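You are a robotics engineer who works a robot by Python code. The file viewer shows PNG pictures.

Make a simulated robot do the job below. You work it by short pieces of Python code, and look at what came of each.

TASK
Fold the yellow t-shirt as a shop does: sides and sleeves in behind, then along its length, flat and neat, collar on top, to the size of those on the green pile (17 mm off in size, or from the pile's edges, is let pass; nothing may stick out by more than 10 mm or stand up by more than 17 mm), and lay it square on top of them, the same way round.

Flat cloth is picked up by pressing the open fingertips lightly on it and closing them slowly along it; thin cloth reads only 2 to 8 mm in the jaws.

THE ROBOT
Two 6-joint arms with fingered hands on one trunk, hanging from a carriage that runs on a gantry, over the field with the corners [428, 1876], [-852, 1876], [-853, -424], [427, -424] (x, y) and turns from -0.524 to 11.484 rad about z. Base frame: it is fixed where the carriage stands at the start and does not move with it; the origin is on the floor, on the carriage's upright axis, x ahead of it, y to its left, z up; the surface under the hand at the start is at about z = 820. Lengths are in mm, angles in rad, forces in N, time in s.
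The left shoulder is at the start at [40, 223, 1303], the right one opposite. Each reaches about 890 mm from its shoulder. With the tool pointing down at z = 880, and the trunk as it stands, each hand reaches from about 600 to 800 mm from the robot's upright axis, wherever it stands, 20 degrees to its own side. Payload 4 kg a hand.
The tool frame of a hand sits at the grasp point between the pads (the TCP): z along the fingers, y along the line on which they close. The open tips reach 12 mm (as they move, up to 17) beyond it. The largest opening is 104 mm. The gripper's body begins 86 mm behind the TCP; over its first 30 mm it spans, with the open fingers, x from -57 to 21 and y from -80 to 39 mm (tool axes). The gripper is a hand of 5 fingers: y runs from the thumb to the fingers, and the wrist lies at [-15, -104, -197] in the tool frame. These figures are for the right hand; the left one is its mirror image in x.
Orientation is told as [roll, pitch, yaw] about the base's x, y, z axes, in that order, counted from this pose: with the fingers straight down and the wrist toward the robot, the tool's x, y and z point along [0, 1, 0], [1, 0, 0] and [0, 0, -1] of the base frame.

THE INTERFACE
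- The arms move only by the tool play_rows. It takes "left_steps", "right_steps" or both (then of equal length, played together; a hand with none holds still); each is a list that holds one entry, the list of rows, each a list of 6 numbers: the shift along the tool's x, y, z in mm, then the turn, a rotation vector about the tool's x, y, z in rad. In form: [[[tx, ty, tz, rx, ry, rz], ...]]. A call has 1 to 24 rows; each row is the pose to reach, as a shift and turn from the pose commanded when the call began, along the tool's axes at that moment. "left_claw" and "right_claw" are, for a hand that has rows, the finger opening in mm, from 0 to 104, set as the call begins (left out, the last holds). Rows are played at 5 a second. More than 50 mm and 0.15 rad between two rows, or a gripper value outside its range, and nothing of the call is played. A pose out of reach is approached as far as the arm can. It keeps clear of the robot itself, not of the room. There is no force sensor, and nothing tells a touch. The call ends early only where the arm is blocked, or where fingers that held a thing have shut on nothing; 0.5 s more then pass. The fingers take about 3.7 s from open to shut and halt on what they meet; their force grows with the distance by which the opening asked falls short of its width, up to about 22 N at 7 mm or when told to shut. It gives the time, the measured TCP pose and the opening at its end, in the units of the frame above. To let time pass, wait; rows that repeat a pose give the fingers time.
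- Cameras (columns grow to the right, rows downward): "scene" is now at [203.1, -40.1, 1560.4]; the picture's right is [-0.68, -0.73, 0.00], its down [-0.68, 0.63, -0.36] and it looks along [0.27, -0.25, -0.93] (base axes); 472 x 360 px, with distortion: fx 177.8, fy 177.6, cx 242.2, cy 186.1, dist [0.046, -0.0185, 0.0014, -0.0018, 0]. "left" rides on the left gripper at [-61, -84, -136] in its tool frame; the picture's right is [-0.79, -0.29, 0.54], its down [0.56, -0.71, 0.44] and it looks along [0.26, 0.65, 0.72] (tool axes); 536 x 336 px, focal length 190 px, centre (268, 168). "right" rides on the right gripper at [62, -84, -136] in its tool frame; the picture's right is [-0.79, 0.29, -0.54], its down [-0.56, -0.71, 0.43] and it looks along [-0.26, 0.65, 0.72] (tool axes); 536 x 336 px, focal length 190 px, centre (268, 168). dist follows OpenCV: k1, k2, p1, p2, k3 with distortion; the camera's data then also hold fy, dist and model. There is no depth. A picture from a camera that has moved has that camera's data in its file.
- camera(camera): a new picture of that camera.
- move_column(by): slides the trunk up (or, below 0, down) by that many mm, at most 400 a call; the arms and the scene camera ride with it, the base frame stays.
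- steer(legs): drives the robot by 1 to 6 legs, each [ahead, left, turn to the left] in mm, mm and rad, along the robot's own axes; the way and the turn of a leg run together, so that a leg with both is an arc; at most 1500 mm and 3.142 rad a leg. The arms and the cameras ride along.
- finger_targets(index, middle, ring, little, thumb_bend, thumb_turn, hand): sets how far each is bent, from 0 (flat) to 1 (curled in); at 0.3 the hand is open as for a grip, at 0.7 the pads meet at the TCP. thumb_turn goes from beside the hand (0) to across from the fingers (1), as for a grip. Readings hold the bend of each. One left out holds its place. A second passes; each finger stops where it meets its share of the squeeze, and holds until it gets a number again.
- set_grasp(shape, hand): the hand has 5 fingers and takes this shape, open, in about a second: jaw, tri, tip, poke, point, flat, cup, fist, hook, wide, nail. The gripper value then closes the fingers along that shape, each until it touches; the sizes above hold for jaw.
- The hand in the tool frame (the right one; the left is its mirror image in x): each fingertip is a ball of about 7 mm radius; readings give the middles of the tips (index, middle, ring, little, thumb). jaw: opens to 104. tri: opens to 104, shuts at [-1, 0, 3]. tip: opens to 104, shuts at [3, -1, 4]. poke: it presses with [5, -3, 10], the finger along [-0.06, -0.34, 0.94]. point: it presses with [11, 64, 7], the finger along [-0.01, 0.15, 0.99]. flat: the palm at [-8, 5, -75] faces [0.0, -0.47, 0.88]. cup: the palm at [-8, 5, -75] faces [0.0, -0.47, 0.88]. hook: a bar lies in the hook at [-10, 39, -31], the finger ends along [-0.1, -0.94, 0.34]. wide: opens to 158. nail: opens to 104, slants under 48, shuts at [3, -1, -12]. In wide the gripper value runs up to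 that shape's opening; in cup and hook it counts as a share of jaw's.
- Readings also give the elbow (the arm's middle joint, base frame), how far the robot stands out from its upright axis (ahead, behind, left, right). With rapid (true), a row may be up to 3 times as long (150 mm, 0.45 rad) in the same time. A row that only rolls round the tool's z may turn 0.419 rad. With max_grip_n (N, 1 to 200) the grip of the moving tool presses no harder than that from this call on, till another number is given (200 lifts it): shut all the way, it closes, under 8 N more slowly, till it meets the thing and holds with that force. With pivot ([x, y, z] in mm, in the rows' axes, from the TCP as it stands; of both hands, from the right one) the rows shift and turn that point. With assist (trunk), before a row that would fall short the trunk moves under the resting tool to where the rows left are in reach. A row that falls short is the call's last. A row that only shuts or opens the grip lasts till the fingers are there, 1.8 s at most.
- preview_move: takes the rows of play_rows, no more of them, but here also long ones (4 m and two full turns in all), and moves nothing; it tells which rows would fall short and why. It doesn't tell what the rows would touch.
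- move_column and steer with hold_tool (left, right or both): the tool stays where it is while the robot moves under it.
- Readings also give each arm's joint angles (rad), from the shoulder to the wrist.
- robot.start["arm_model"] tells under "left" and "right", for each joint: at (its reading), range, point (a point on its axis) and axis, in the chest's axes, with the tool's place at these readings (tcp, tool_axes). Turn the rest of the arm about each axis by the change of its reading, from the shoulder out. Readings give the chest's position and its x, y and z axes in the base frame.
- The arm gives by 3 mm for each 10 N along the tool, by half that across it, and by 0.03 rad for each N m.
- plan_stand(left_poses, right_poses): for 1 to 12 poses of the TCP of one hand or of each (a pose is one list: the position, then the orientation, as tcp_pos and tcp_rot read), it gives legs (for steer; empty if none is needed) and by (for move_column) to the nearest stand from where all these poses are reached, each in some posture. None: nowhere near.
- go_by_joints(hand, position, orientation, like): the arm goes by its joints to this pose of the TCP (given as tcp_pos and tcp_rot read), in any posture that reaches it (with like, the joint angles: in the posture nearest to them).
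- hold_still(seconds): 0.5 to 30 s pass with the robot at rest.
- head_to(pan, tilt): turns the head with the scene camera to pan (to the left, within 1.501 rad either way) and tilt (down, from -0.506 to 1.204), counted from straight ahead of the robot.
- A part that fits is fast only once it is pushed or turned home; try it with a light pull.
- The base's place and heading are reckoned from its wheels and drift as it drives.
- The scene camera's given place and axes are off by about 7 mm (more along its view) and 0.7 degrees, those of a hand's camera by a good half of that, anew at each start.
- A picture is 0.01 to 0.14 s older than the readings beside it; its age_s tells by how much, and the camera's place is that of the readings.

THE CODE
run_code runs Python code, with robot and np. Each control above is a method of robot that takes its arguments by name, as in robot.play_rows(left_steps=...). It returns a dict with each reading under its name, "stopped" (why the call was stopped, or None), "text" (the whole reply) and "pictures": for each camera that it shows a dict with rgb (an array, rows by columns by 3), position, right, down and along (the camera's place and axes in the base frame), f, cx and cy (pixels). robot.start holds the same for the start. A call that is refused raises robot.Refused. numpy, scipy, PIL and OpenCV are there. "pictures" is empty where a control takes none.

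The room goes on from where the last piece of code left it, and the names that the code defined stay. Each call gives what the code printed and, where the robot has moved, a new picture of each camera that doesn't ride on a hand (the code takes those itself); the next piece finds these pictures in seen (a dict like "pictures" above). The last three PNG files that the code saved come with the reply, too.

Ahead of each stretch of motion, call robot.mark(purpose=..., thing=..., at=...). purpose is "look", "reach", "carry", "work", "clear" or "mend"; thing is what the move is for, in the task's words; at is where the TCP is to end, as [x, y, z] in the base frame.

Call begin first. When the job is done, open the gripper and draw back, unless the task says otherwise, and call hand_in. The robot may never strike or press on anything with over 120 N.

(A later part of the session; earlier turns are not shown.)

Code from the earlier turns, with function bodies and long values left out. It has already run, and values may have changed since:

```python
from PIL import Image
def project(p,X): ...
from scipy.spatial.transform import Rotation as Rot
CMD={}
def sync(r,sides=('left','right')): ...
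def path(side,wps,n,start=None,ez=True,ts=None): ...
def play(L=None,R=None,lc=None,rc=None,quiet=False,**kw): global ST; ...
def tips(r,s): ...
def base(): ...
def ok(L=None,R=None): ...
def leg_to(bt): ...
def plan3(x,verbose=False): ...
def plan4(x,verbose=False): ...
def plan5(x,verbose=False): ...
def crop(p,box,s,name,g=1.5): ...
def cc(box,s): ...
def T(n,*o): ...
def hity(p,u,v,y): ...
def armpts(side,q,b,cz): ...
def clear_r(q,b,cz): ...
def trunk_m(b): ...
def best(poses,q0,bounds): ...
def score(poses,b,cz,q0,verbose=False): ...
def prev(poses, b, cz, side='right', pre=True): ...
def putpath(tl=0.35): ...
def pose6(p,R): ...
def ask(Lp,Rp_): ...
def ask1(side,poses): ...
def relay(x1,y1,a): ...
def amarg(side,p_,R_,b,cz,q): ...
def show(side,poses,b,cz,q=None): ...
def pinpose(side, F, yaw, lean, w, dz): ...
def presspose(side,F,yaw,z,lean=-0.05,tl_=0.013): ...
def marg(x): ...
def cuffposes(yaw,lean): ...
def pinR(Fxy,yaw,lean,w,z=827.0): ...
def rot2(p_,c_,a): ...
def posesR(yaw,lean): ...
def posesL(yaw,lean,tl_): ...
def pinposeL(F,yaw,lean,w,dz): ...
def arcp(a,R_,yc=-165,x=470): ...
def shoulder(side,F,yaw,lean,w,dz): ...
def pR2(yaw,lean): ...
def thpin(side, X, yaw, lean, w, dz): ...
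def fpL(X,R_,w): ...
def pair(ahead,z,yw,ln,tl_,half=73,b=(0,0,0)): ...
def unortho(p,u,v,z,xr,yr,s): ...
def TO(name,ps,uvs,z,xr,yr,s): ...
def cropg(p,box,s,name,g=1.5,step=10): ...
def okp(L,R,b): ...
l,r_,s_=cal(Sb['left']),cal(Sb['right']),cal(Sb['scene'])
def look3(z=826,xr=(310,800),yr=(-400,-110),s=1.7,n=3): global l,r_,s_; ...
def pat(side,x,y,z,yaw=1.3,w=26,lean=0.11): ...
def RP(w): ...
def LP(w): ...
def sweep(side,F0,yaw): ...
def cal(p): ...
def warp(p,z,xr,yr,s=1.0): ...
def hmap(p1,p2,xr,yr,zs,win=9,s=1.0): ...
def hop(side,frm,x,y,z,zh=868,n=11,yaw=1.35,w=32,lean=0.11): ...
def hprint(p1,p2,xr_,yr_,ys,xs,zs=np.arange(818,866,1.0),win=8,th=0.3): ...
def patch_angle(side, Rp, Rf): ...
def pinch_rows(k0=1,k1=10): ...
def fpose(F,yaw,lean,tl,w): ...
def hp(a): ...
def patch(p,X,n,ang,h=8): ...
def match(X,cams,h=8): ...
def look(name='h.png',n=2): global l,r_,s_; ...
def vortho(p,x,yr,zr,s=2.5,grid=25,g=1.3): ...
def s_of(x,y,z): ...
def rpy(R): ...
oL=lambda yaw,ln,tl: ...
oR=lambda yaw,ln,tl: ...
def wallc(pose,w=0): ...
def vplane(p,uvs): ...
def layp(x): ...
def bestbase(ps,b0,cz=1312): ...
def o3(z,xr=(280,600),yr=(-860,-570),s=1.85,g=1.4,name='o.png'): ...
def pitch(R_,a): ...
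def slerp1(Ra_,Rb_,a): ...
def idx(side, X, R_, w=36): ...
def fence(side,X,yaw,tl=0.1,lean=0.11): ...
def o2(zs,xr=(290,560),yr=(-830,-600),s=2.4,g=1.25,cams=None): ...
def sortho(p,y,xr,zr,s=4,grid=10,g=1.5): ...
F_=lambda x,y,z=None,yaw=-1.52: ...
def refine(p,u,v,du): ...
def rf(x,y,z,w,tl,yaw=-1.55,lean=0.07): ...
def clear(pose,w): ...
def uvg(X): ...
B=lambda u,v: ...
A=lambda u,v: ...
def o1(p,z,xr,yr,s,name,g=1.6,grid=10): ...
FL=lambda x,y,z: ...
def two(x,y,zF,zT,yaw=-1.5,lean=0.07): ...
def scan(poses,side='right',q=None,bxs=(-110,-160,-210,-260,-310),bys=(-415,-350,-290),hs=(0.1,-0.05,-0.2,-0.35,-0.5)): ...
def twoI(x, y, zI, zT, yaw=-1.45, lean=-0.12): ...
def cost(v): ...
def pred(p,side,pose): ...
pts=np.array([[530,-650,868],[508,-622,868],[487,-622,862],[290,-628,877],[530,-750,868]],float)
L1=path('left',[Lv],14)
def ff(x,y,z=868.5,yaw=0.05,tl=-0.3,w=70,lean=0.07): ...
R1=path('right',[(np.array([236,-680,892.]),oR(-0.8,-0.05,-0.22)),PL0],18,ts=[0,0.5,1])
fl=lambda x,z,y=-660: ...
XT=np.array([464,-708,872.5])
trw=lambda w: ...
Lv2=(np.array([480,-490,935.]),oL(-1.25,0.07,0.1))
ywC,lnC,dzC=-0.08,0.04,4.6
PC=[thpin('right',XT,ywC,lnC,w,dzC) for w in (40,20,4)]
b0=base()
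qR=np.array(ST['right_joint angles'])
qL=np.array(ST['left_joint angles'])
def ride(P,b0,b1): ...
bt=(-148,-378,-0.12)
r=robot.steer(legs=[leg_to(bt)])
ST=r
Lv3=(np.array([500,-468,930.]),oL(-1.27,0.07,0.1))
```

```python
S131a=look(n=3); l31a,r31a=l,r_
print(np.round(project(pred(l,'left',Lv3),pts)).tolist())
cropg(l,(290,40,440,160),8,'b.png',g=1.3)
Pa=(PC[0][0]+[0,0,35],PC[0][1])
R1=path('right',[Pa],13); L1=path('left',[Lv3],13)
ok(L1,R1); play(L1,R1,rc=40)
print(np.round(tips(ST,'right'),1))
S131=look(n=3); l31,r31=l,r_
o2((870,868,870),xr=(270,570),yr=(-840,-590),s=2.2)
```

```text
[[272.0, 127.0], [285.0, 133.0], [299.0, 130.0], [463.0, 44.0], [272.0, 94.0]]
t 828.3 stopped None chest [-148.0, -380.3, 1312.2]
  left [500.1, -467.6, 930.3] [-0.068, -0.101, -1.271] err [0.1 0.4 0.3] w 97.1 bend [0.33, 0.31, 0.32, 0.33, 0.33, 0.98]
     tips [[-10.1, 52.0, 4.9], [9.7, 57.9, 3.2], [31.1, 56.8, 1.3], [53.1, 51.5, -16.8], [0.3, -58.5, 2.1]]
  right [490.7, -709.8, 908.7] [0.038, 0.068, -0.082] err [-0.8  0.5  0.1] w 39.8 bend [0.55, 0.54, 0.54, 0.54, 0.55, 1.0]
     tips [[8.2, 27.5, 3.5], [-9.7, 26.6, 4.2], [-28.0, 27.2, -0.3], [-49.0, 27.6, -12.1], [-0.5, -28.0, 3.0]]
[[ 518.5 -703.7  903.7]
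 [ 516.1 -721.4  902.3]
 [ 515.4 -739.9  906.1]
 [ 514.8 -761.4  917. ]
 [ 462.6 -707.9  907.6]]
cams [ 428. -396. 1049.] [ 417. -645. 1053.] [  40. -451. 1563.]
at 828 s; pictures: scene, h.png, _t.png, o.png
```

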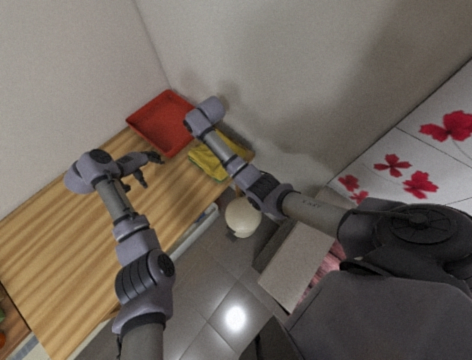

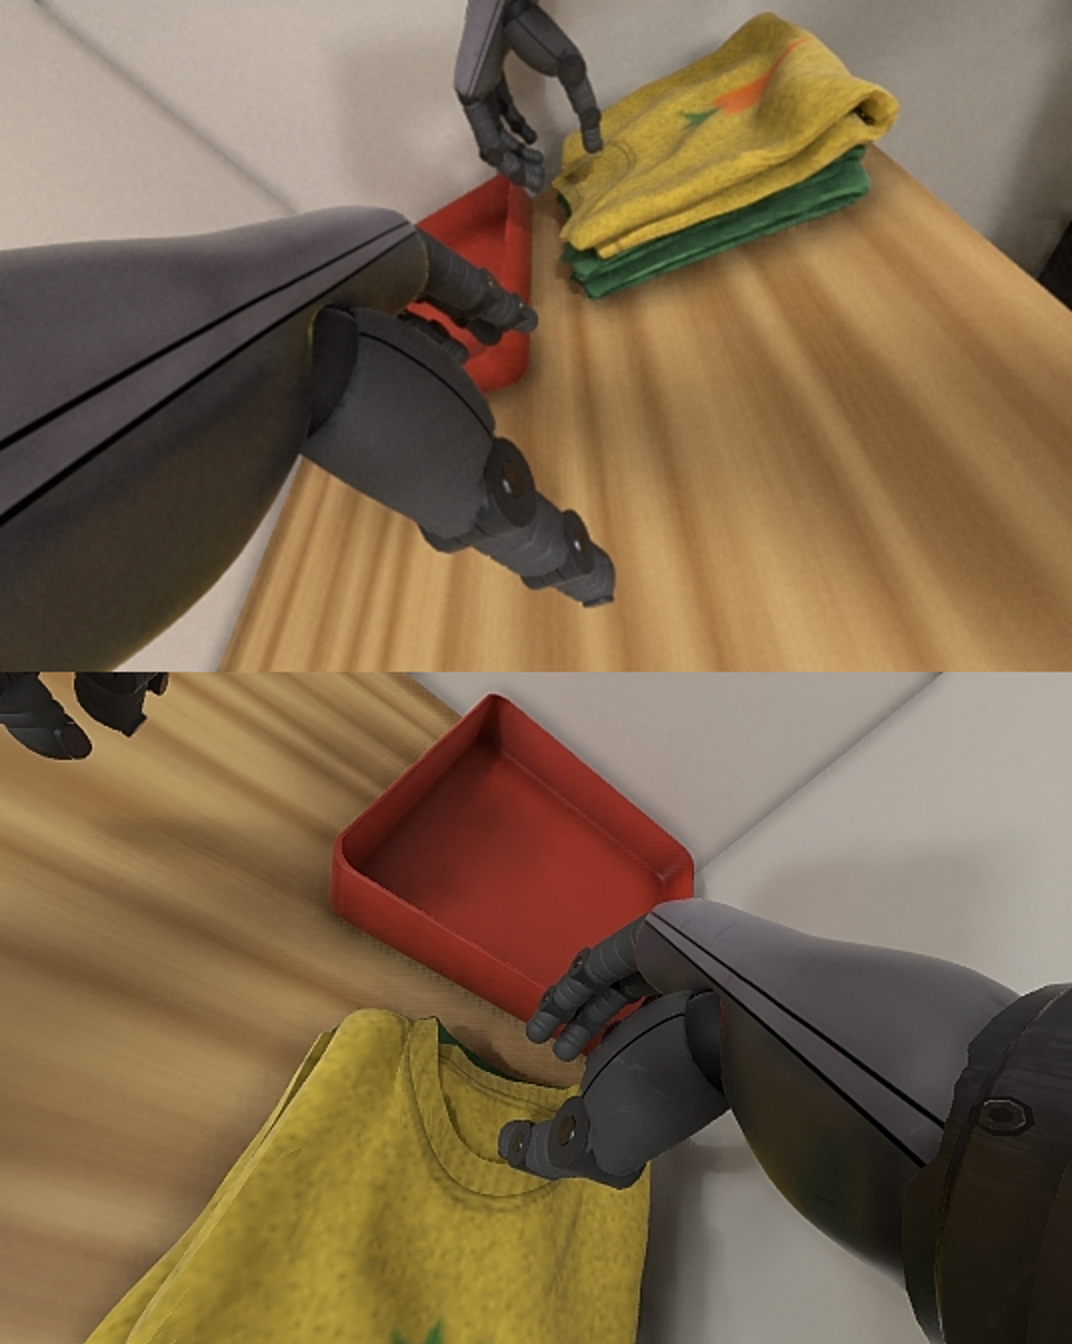

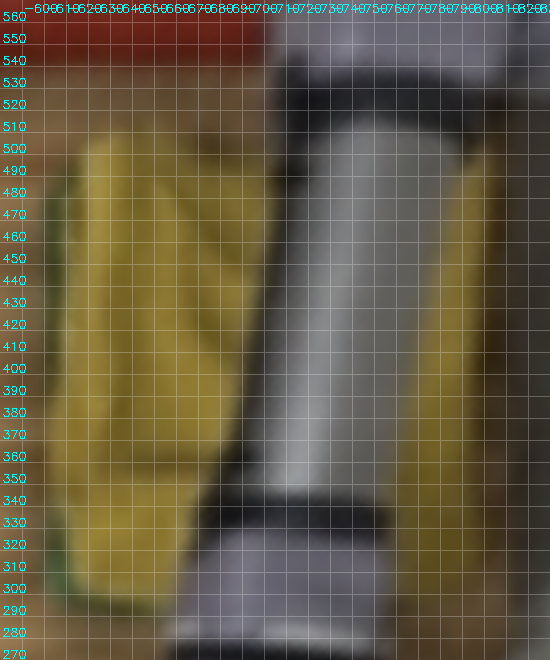

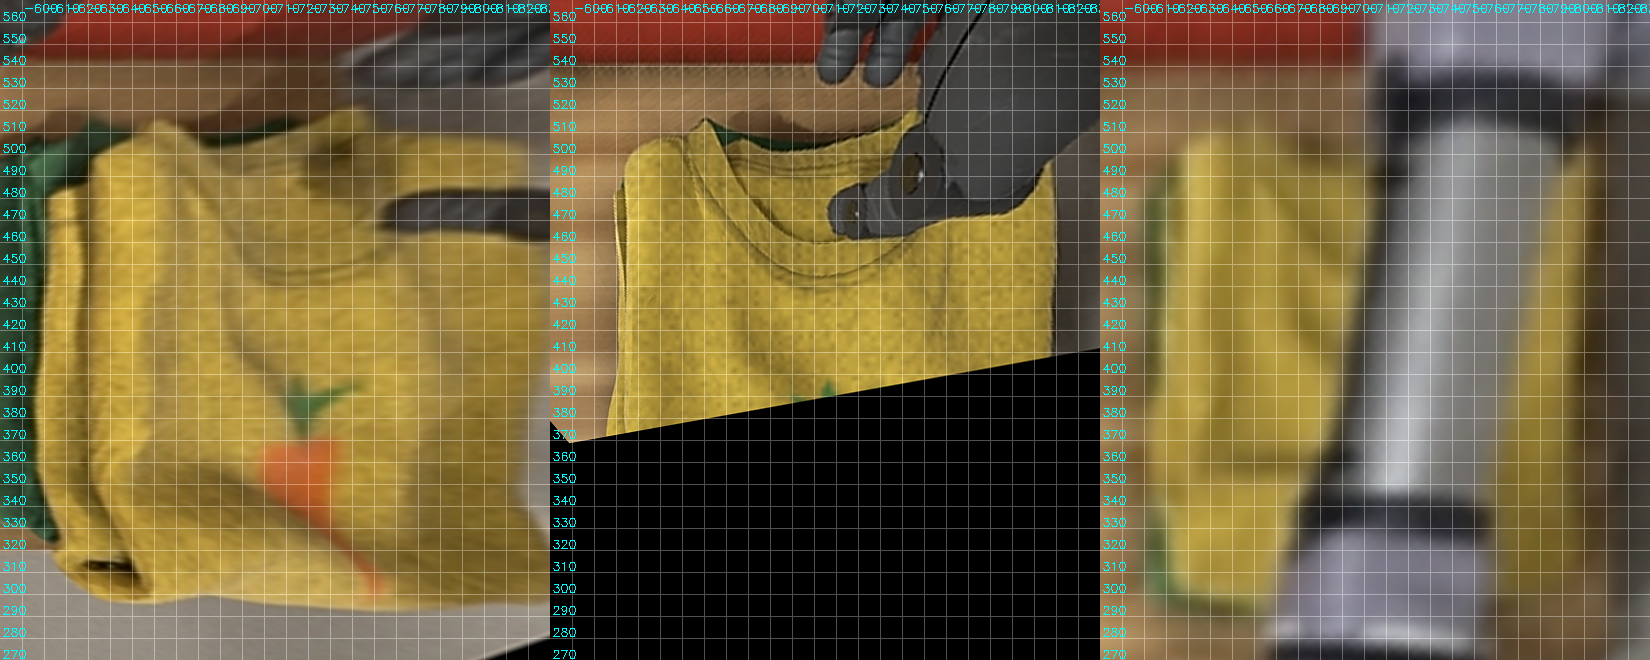

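```python
XT=np.array([465,-707,874.0]); dzC=6.0
P1=thpin('right',XT,ywC,lnC,40,dzC)
R1=path('right',[P1],7); ok(None,R1); play(None,R1)
print(np.round(tips(ST,'right'),1))
S132=look(n=2); l32,r32=l,r_
cropg(l,(235,30,385,160),8,'b.png',g=1.4)
```

```text
t 830.0 stopped None chest [-147.8, -380.4, 1312.3]
  left [500.4, -467.8, 930.5] [-0.068, -0.101, -1.271] err [0.4 0.2 0.5] w 97.1 bend [0.33, 0.31, 0.32, 0.33, 0.33, 0.98]
     tips [[-10.1, 52.0, 4.9], [9.7, 57.9, 3.2], [31.1, 56.8, 1.3], [53.1, 51.5, -16.8], [0.3, -58.5, 2.1]]
  right [492.5, -709.0, 875.6] [0.038, 0.092, -0.082] err [-0.1  0.3  1.3] w 39.8 bend [0.55, 0.55, 0.54, 0.54, 0.55, 1.0]
     tips [[8.2, 27.5, 3.5], [-9.7, 26.6, 4.2], [-28.0, 27.2, -0.3], [-49.0, 27.6, -12.1], [-0.5, -28.0, 3.0]]
[[ 520.2 -702.9  869.9]
 [ 517.7 -720.6  868.6]
 [ 517.1 -739.1  872.3]
 [ 516.8 -760.6  883.3]
 [ 464.4 -707.1  875.2]]
at 830 s; pictures: scene, h.png, b.png
```

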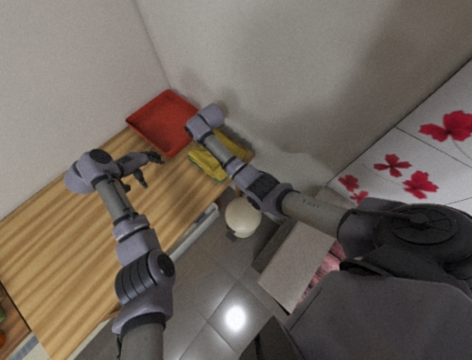

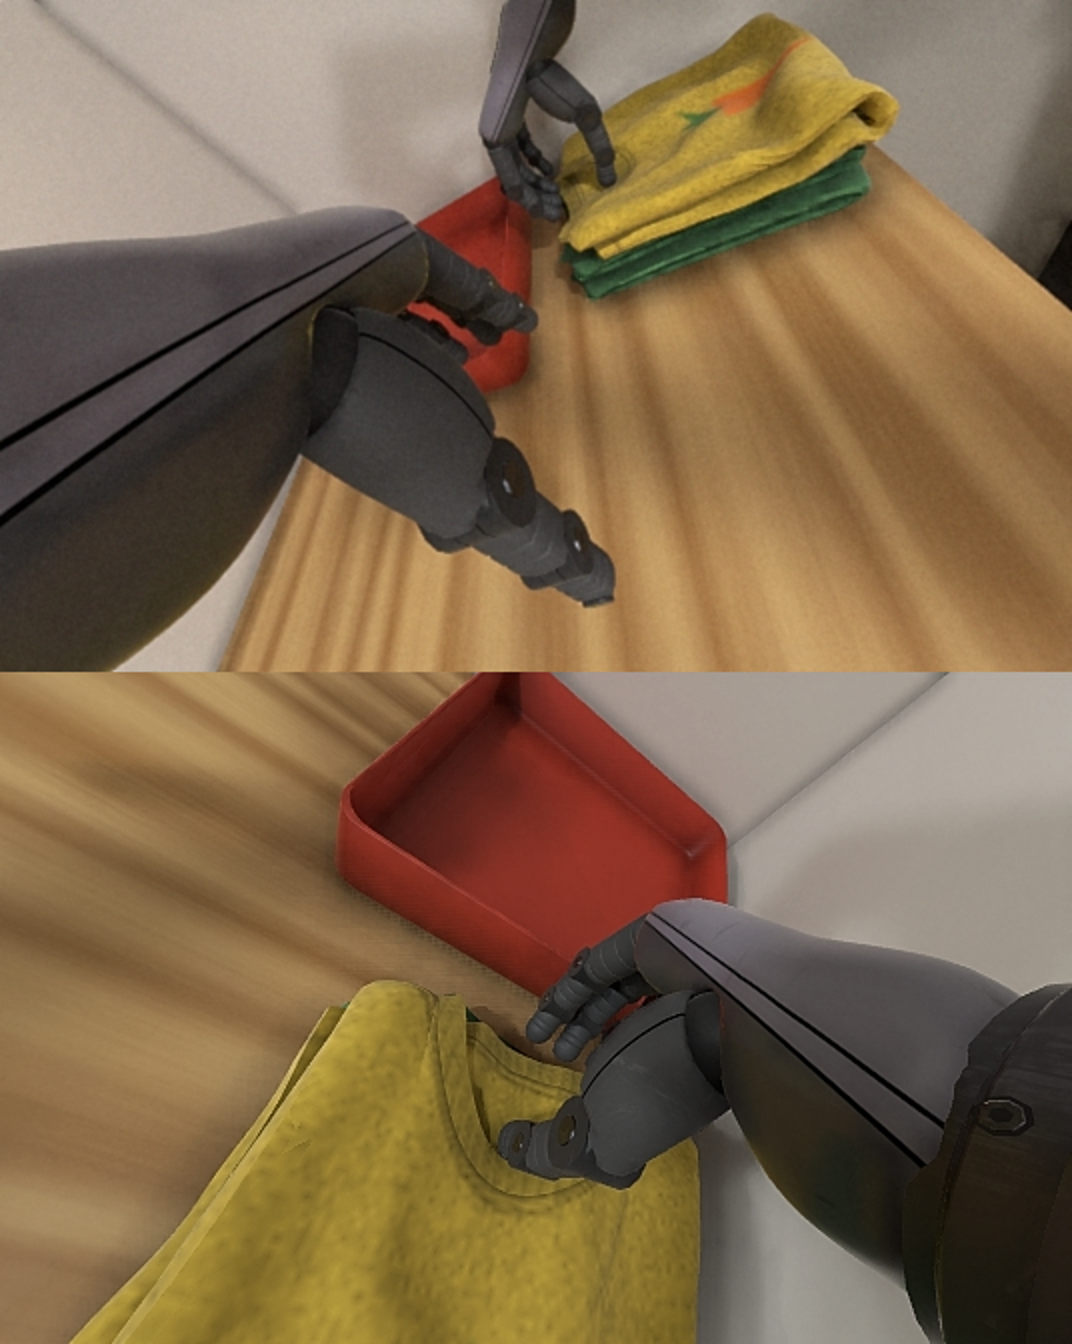

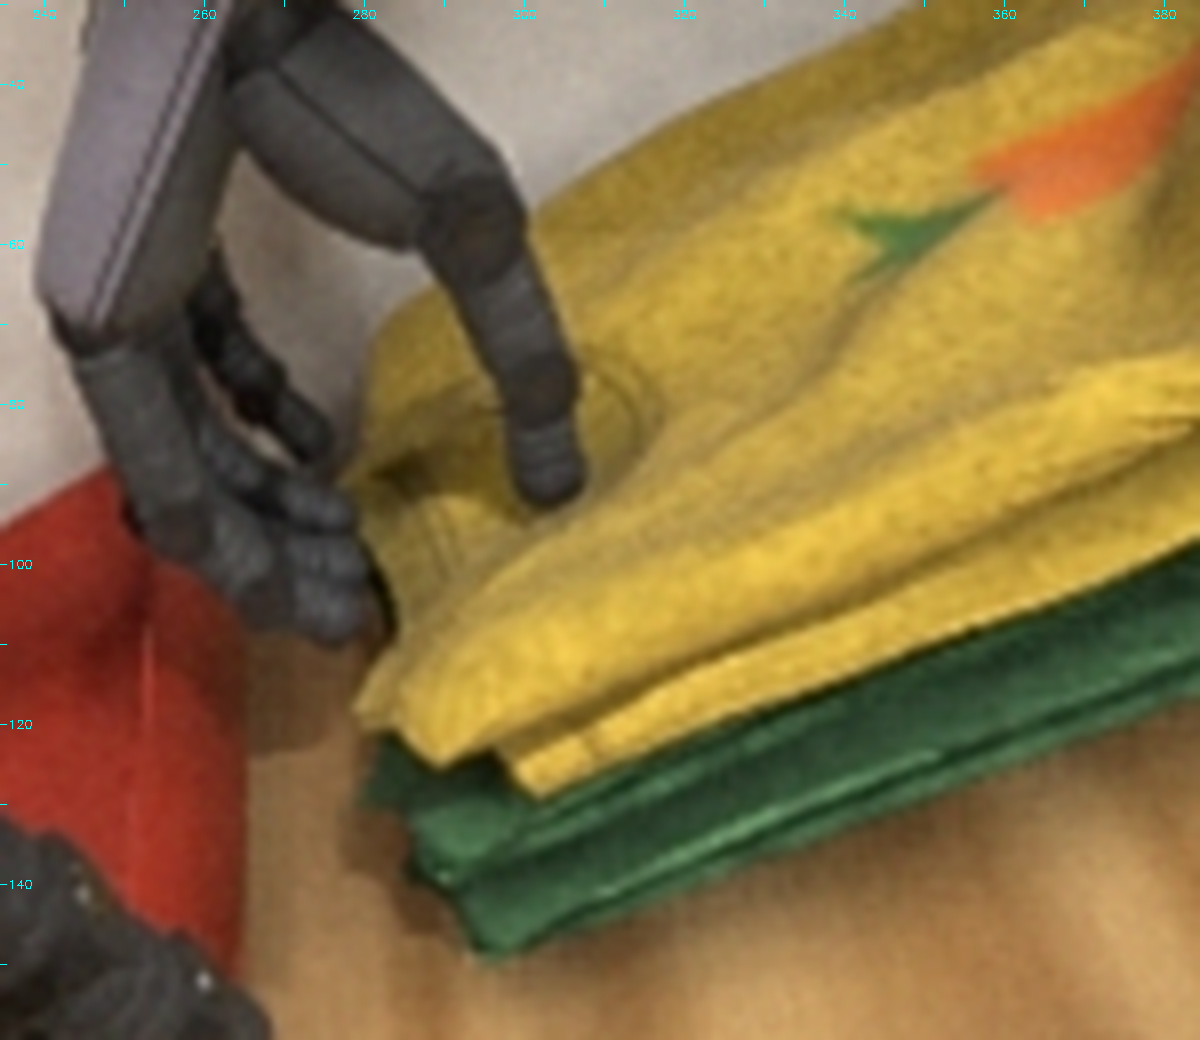

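```python
dzC=8.3
Rpre=path('right',[thpin('right',XT,ywC,lnC,40,dzC)],2)
CL=[thpin('right',XT,ywC,lnC,max(40-5.3*k,10),dzC) for k in range(1,10)]
ok(None,Rpre+CL)
robot.mark(purpose='work',thing="yellow t-shirt's collar end and hem: pinch",at=[float(v) for v in np.round(CL[-1][0])])
play(None,Rpre,quiet=True); print(np.round(tips(ST,'right'),1))
play(None,CL,rc=0)
print(np.round(tips(ST,'right'),1))
S133=look(n=3); l33,r33=l,r_
cropg(l,(235,30,385,160),8,'b.png',g=1.4)
Image.fromarray(np.vstack([sortho(p,-624,(270,550),(810,915),s=4) for p in (l32,l)])).save('c.png')
```

```text
[[ 520.4 -702.9  867.8]
 [ 517.9 -720.7  866.5]
 [ 517.5 -739.1  870.2]
 [ 517.7 -760.7  881.1]
 [ 464.9 -707.2  875.3]]
t 832.9 stopped None chest [-147.9, -380.3, 1312.3]
  left [500.3, -467.8, 930.4] [-0.068, -0.101, -1.271] err [0.3 0.2 0.4] w 97.1 bend [0.33, 0.31, 0.32, 0.33, 0.33, 0.98]
     tips [[-10.1, 52.0, 4.9], [9.7, 57.9, 3.2], [31.1, 56.8, 1.3], [53.1, 51.5, -16.8], [0.3, -58.5, 2.1]]
  right [477.5, -707.5, 874.2] [0.035, 0.3, -0.082] err [-0.2  0.6  1.1] w 0.0 bend [0.68, 0.7, 0.72, 0.72, 0.7, 1.0]
     tips [[6.4, 4.8, 5.4], [-9.8, 4.1, 4.2], [-25.8, -0.2, 1.4], [-43.3, 2.0, -12.4], [-0.5, -7.5, 3.2]]
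[[ 481.1 -701.2  867.8]
 [ 479.3 -717.3  868.7]
 [ 474.5 -733.1  872.1]
 [ 479.  -751.5  884. ]
 [ 469.4 -707.2  873.3]]
at 834 s; pictures: scene, h.png, b.png, c.png
```

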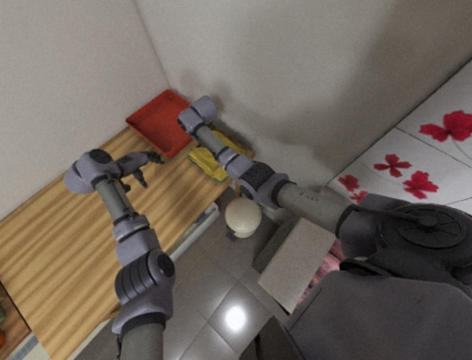

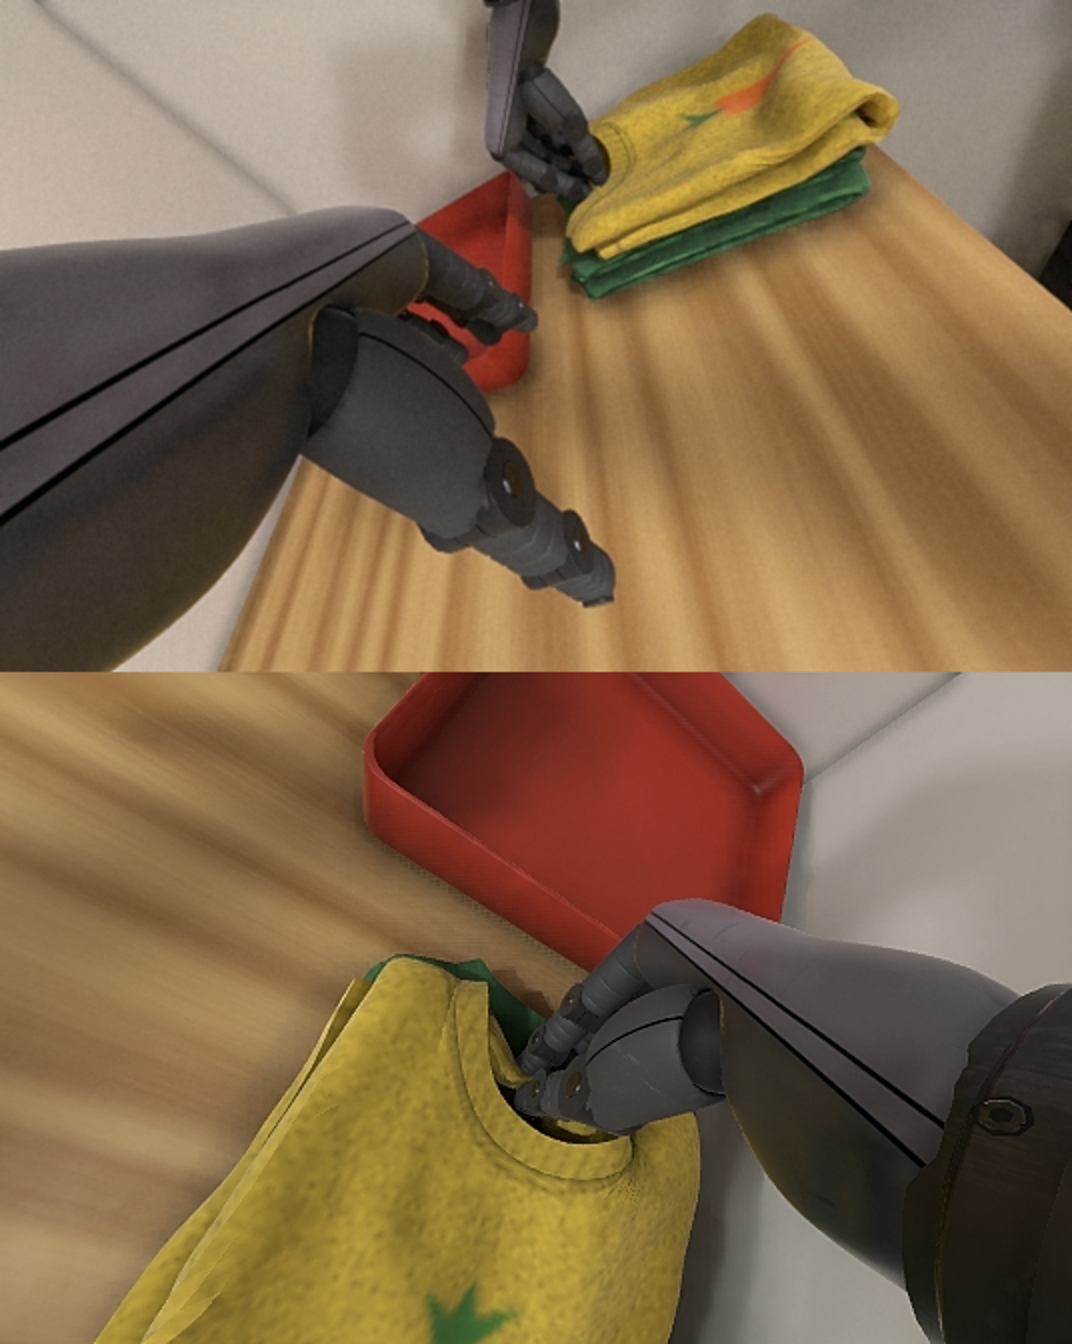

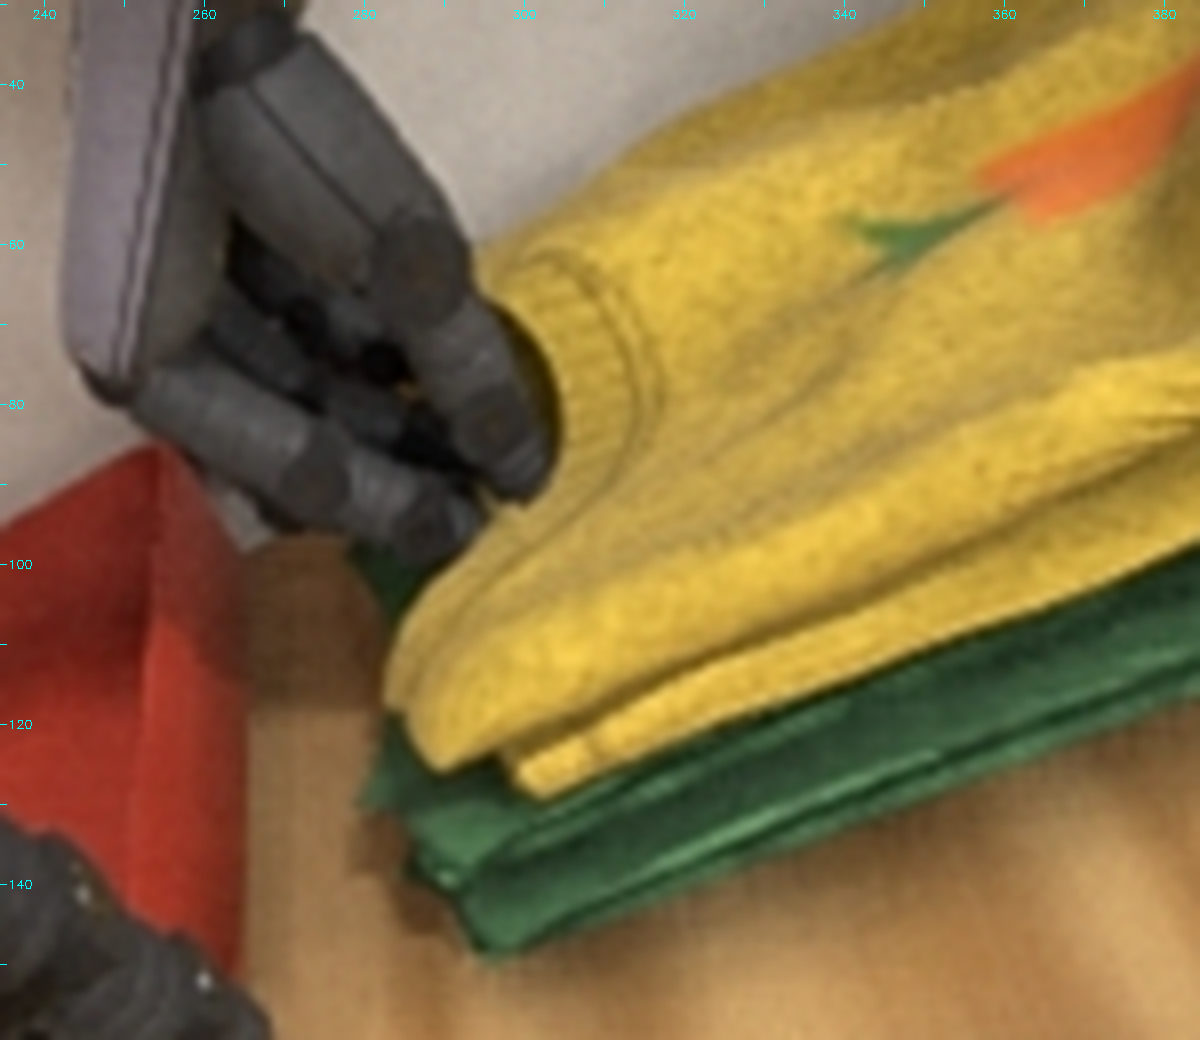

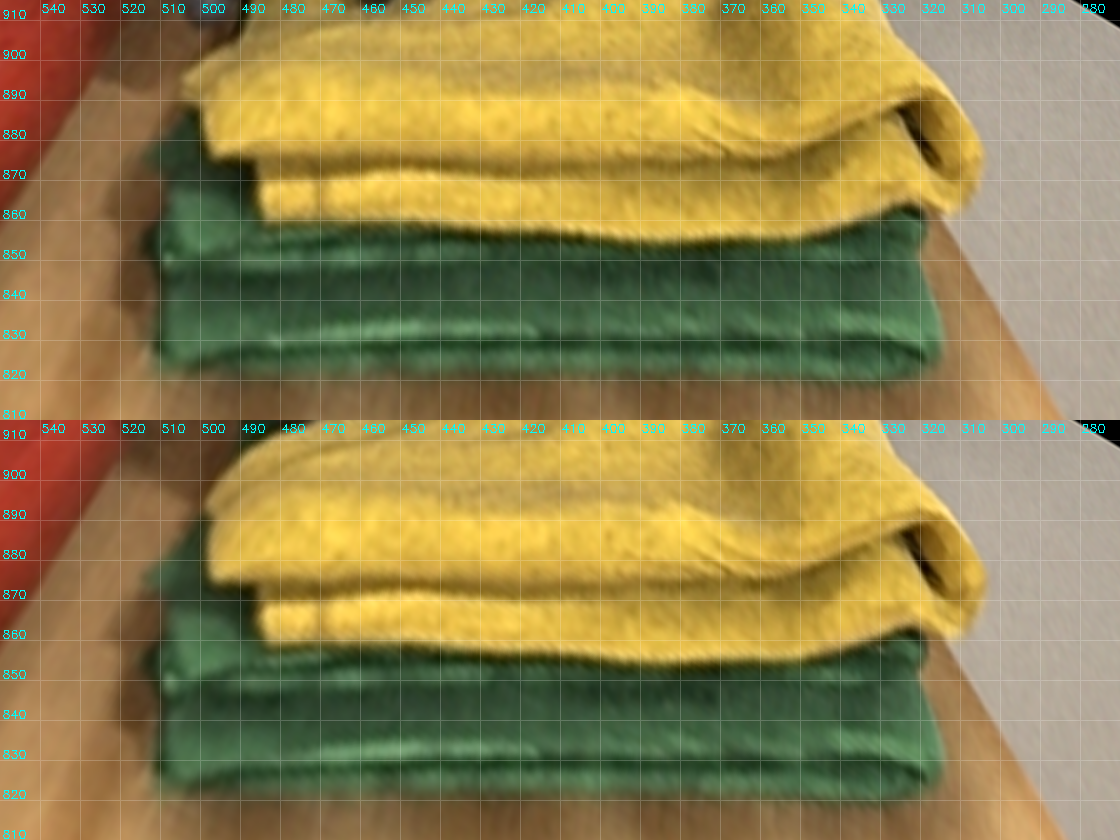

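```python
S133b=look(n=5)
cropg(r_,(215,130,345,260),9,'b.png',g=2.4)
cropg(r32,(200,130,330,260),9,'a.png',g=2.0)
```

```text
at 834 s; pictures: h.png, b.png, a.png
```

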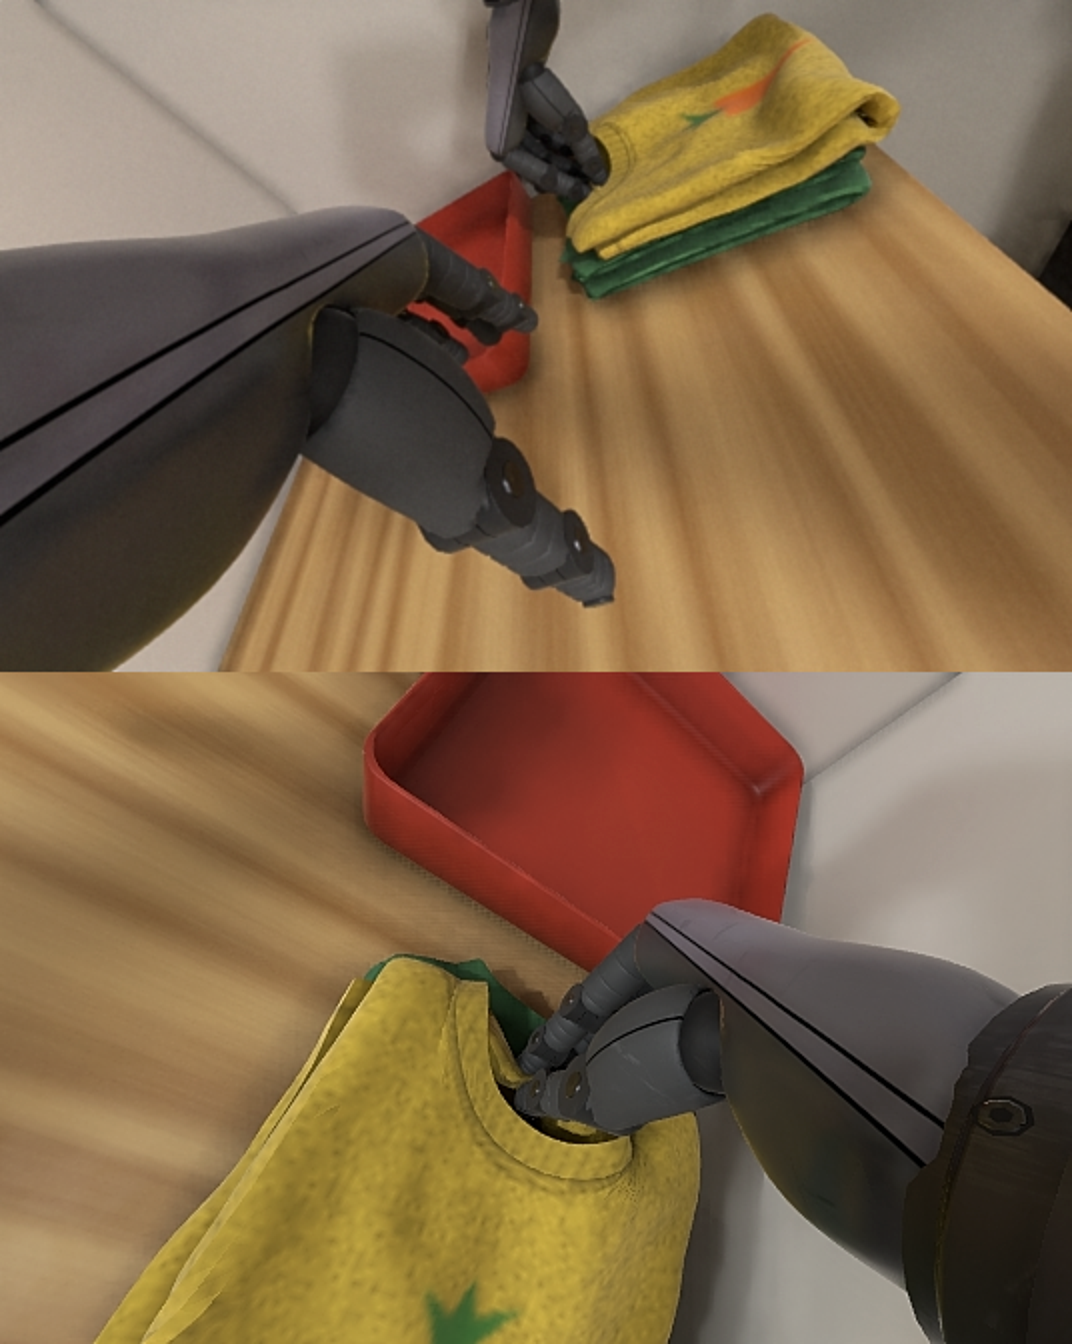

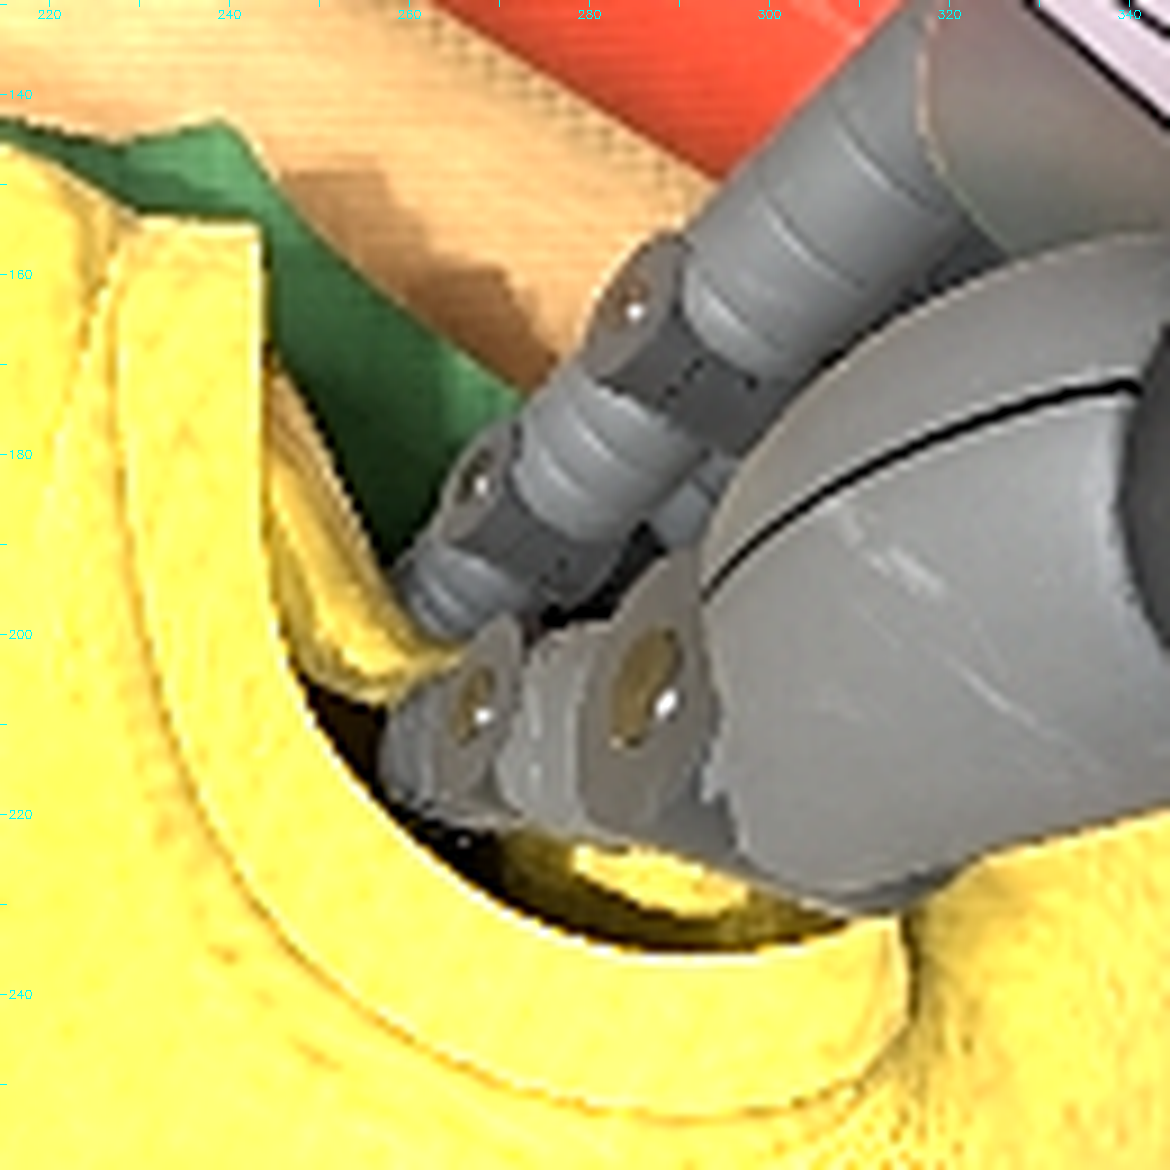

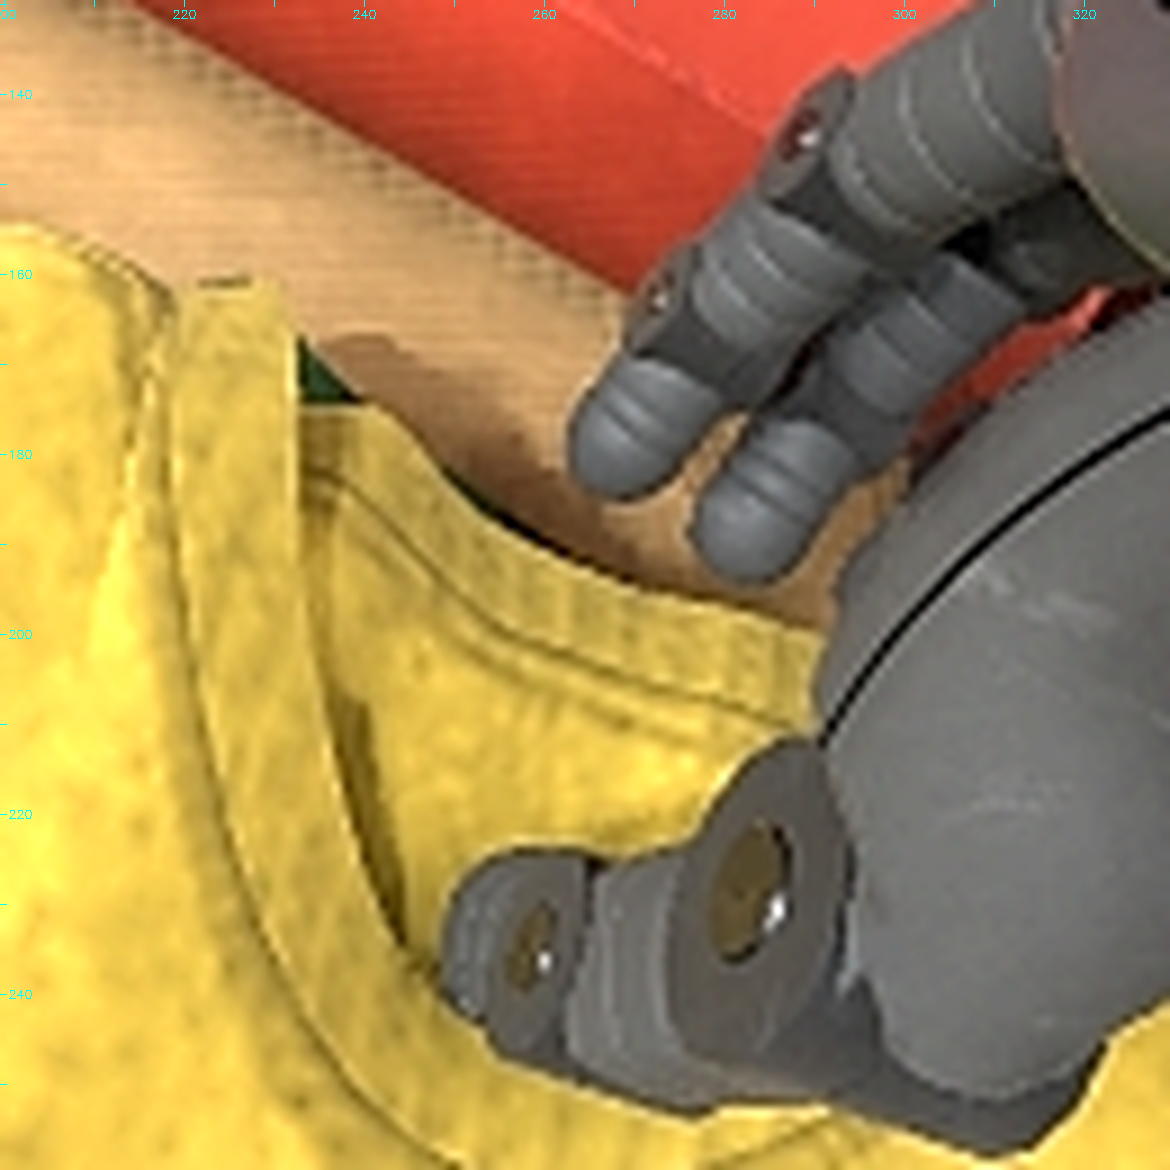

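```python
Pc=CMD['right']
R1=path('right',[(Pc[0]+[12,1,3],Pc[1])],8); ok(None,R1)
robot.mark(purpose='work',thing="yellow t-shirt: draw it square onto the pile",at=[float(v) for v in np.round(R1[-1][0])])
play(None,R1)
S134=look(n=3); l34,r34=l,r_
cropg(r_,(200,130,345,260),8,'b.png',g=1.8)
Image.fromarray(np.vstack([sortho(p,-624,(270,550),(810,915),s=4) for p in (l32,l)])).save('c.png')
```

```text
t 835.4 stopped None chest [-148.0, -380.3, 1312.2]
  left [500.1, -467.7, 930.4] [-0.068, -0.101, -1.271] err [0.1 0.3 0.4] w 97.1 bend [0.33, 0.31, 0.32, 0.33, 0.33, 0.98]
     tips [[-10.1, 52.0, 4.9], [9.7, 57.9, 3.2], [31.1, 56.8, 1.3], [53.1, 51.5, -16.8], [0.3, -58.5, 2.1]]
  right [489.3, -706.8, 875.5] [0.033, 0.298, -0.082] err [-0.4  0.3 -0.6] w 0.0 bend [0.69, 0.7, 0.72, 0.72, 0.7, 1.0]
     tips [[6.4, 4.8, 5.4], [-10.2, 4.1, 5.2], [-26.9, 0.5, -0.2], [-43.3, 2.0, -12.4], [-0.5, -7.5, 3.2]]
at 835 s; pictures: scene, h.png, b.png, c.png
```

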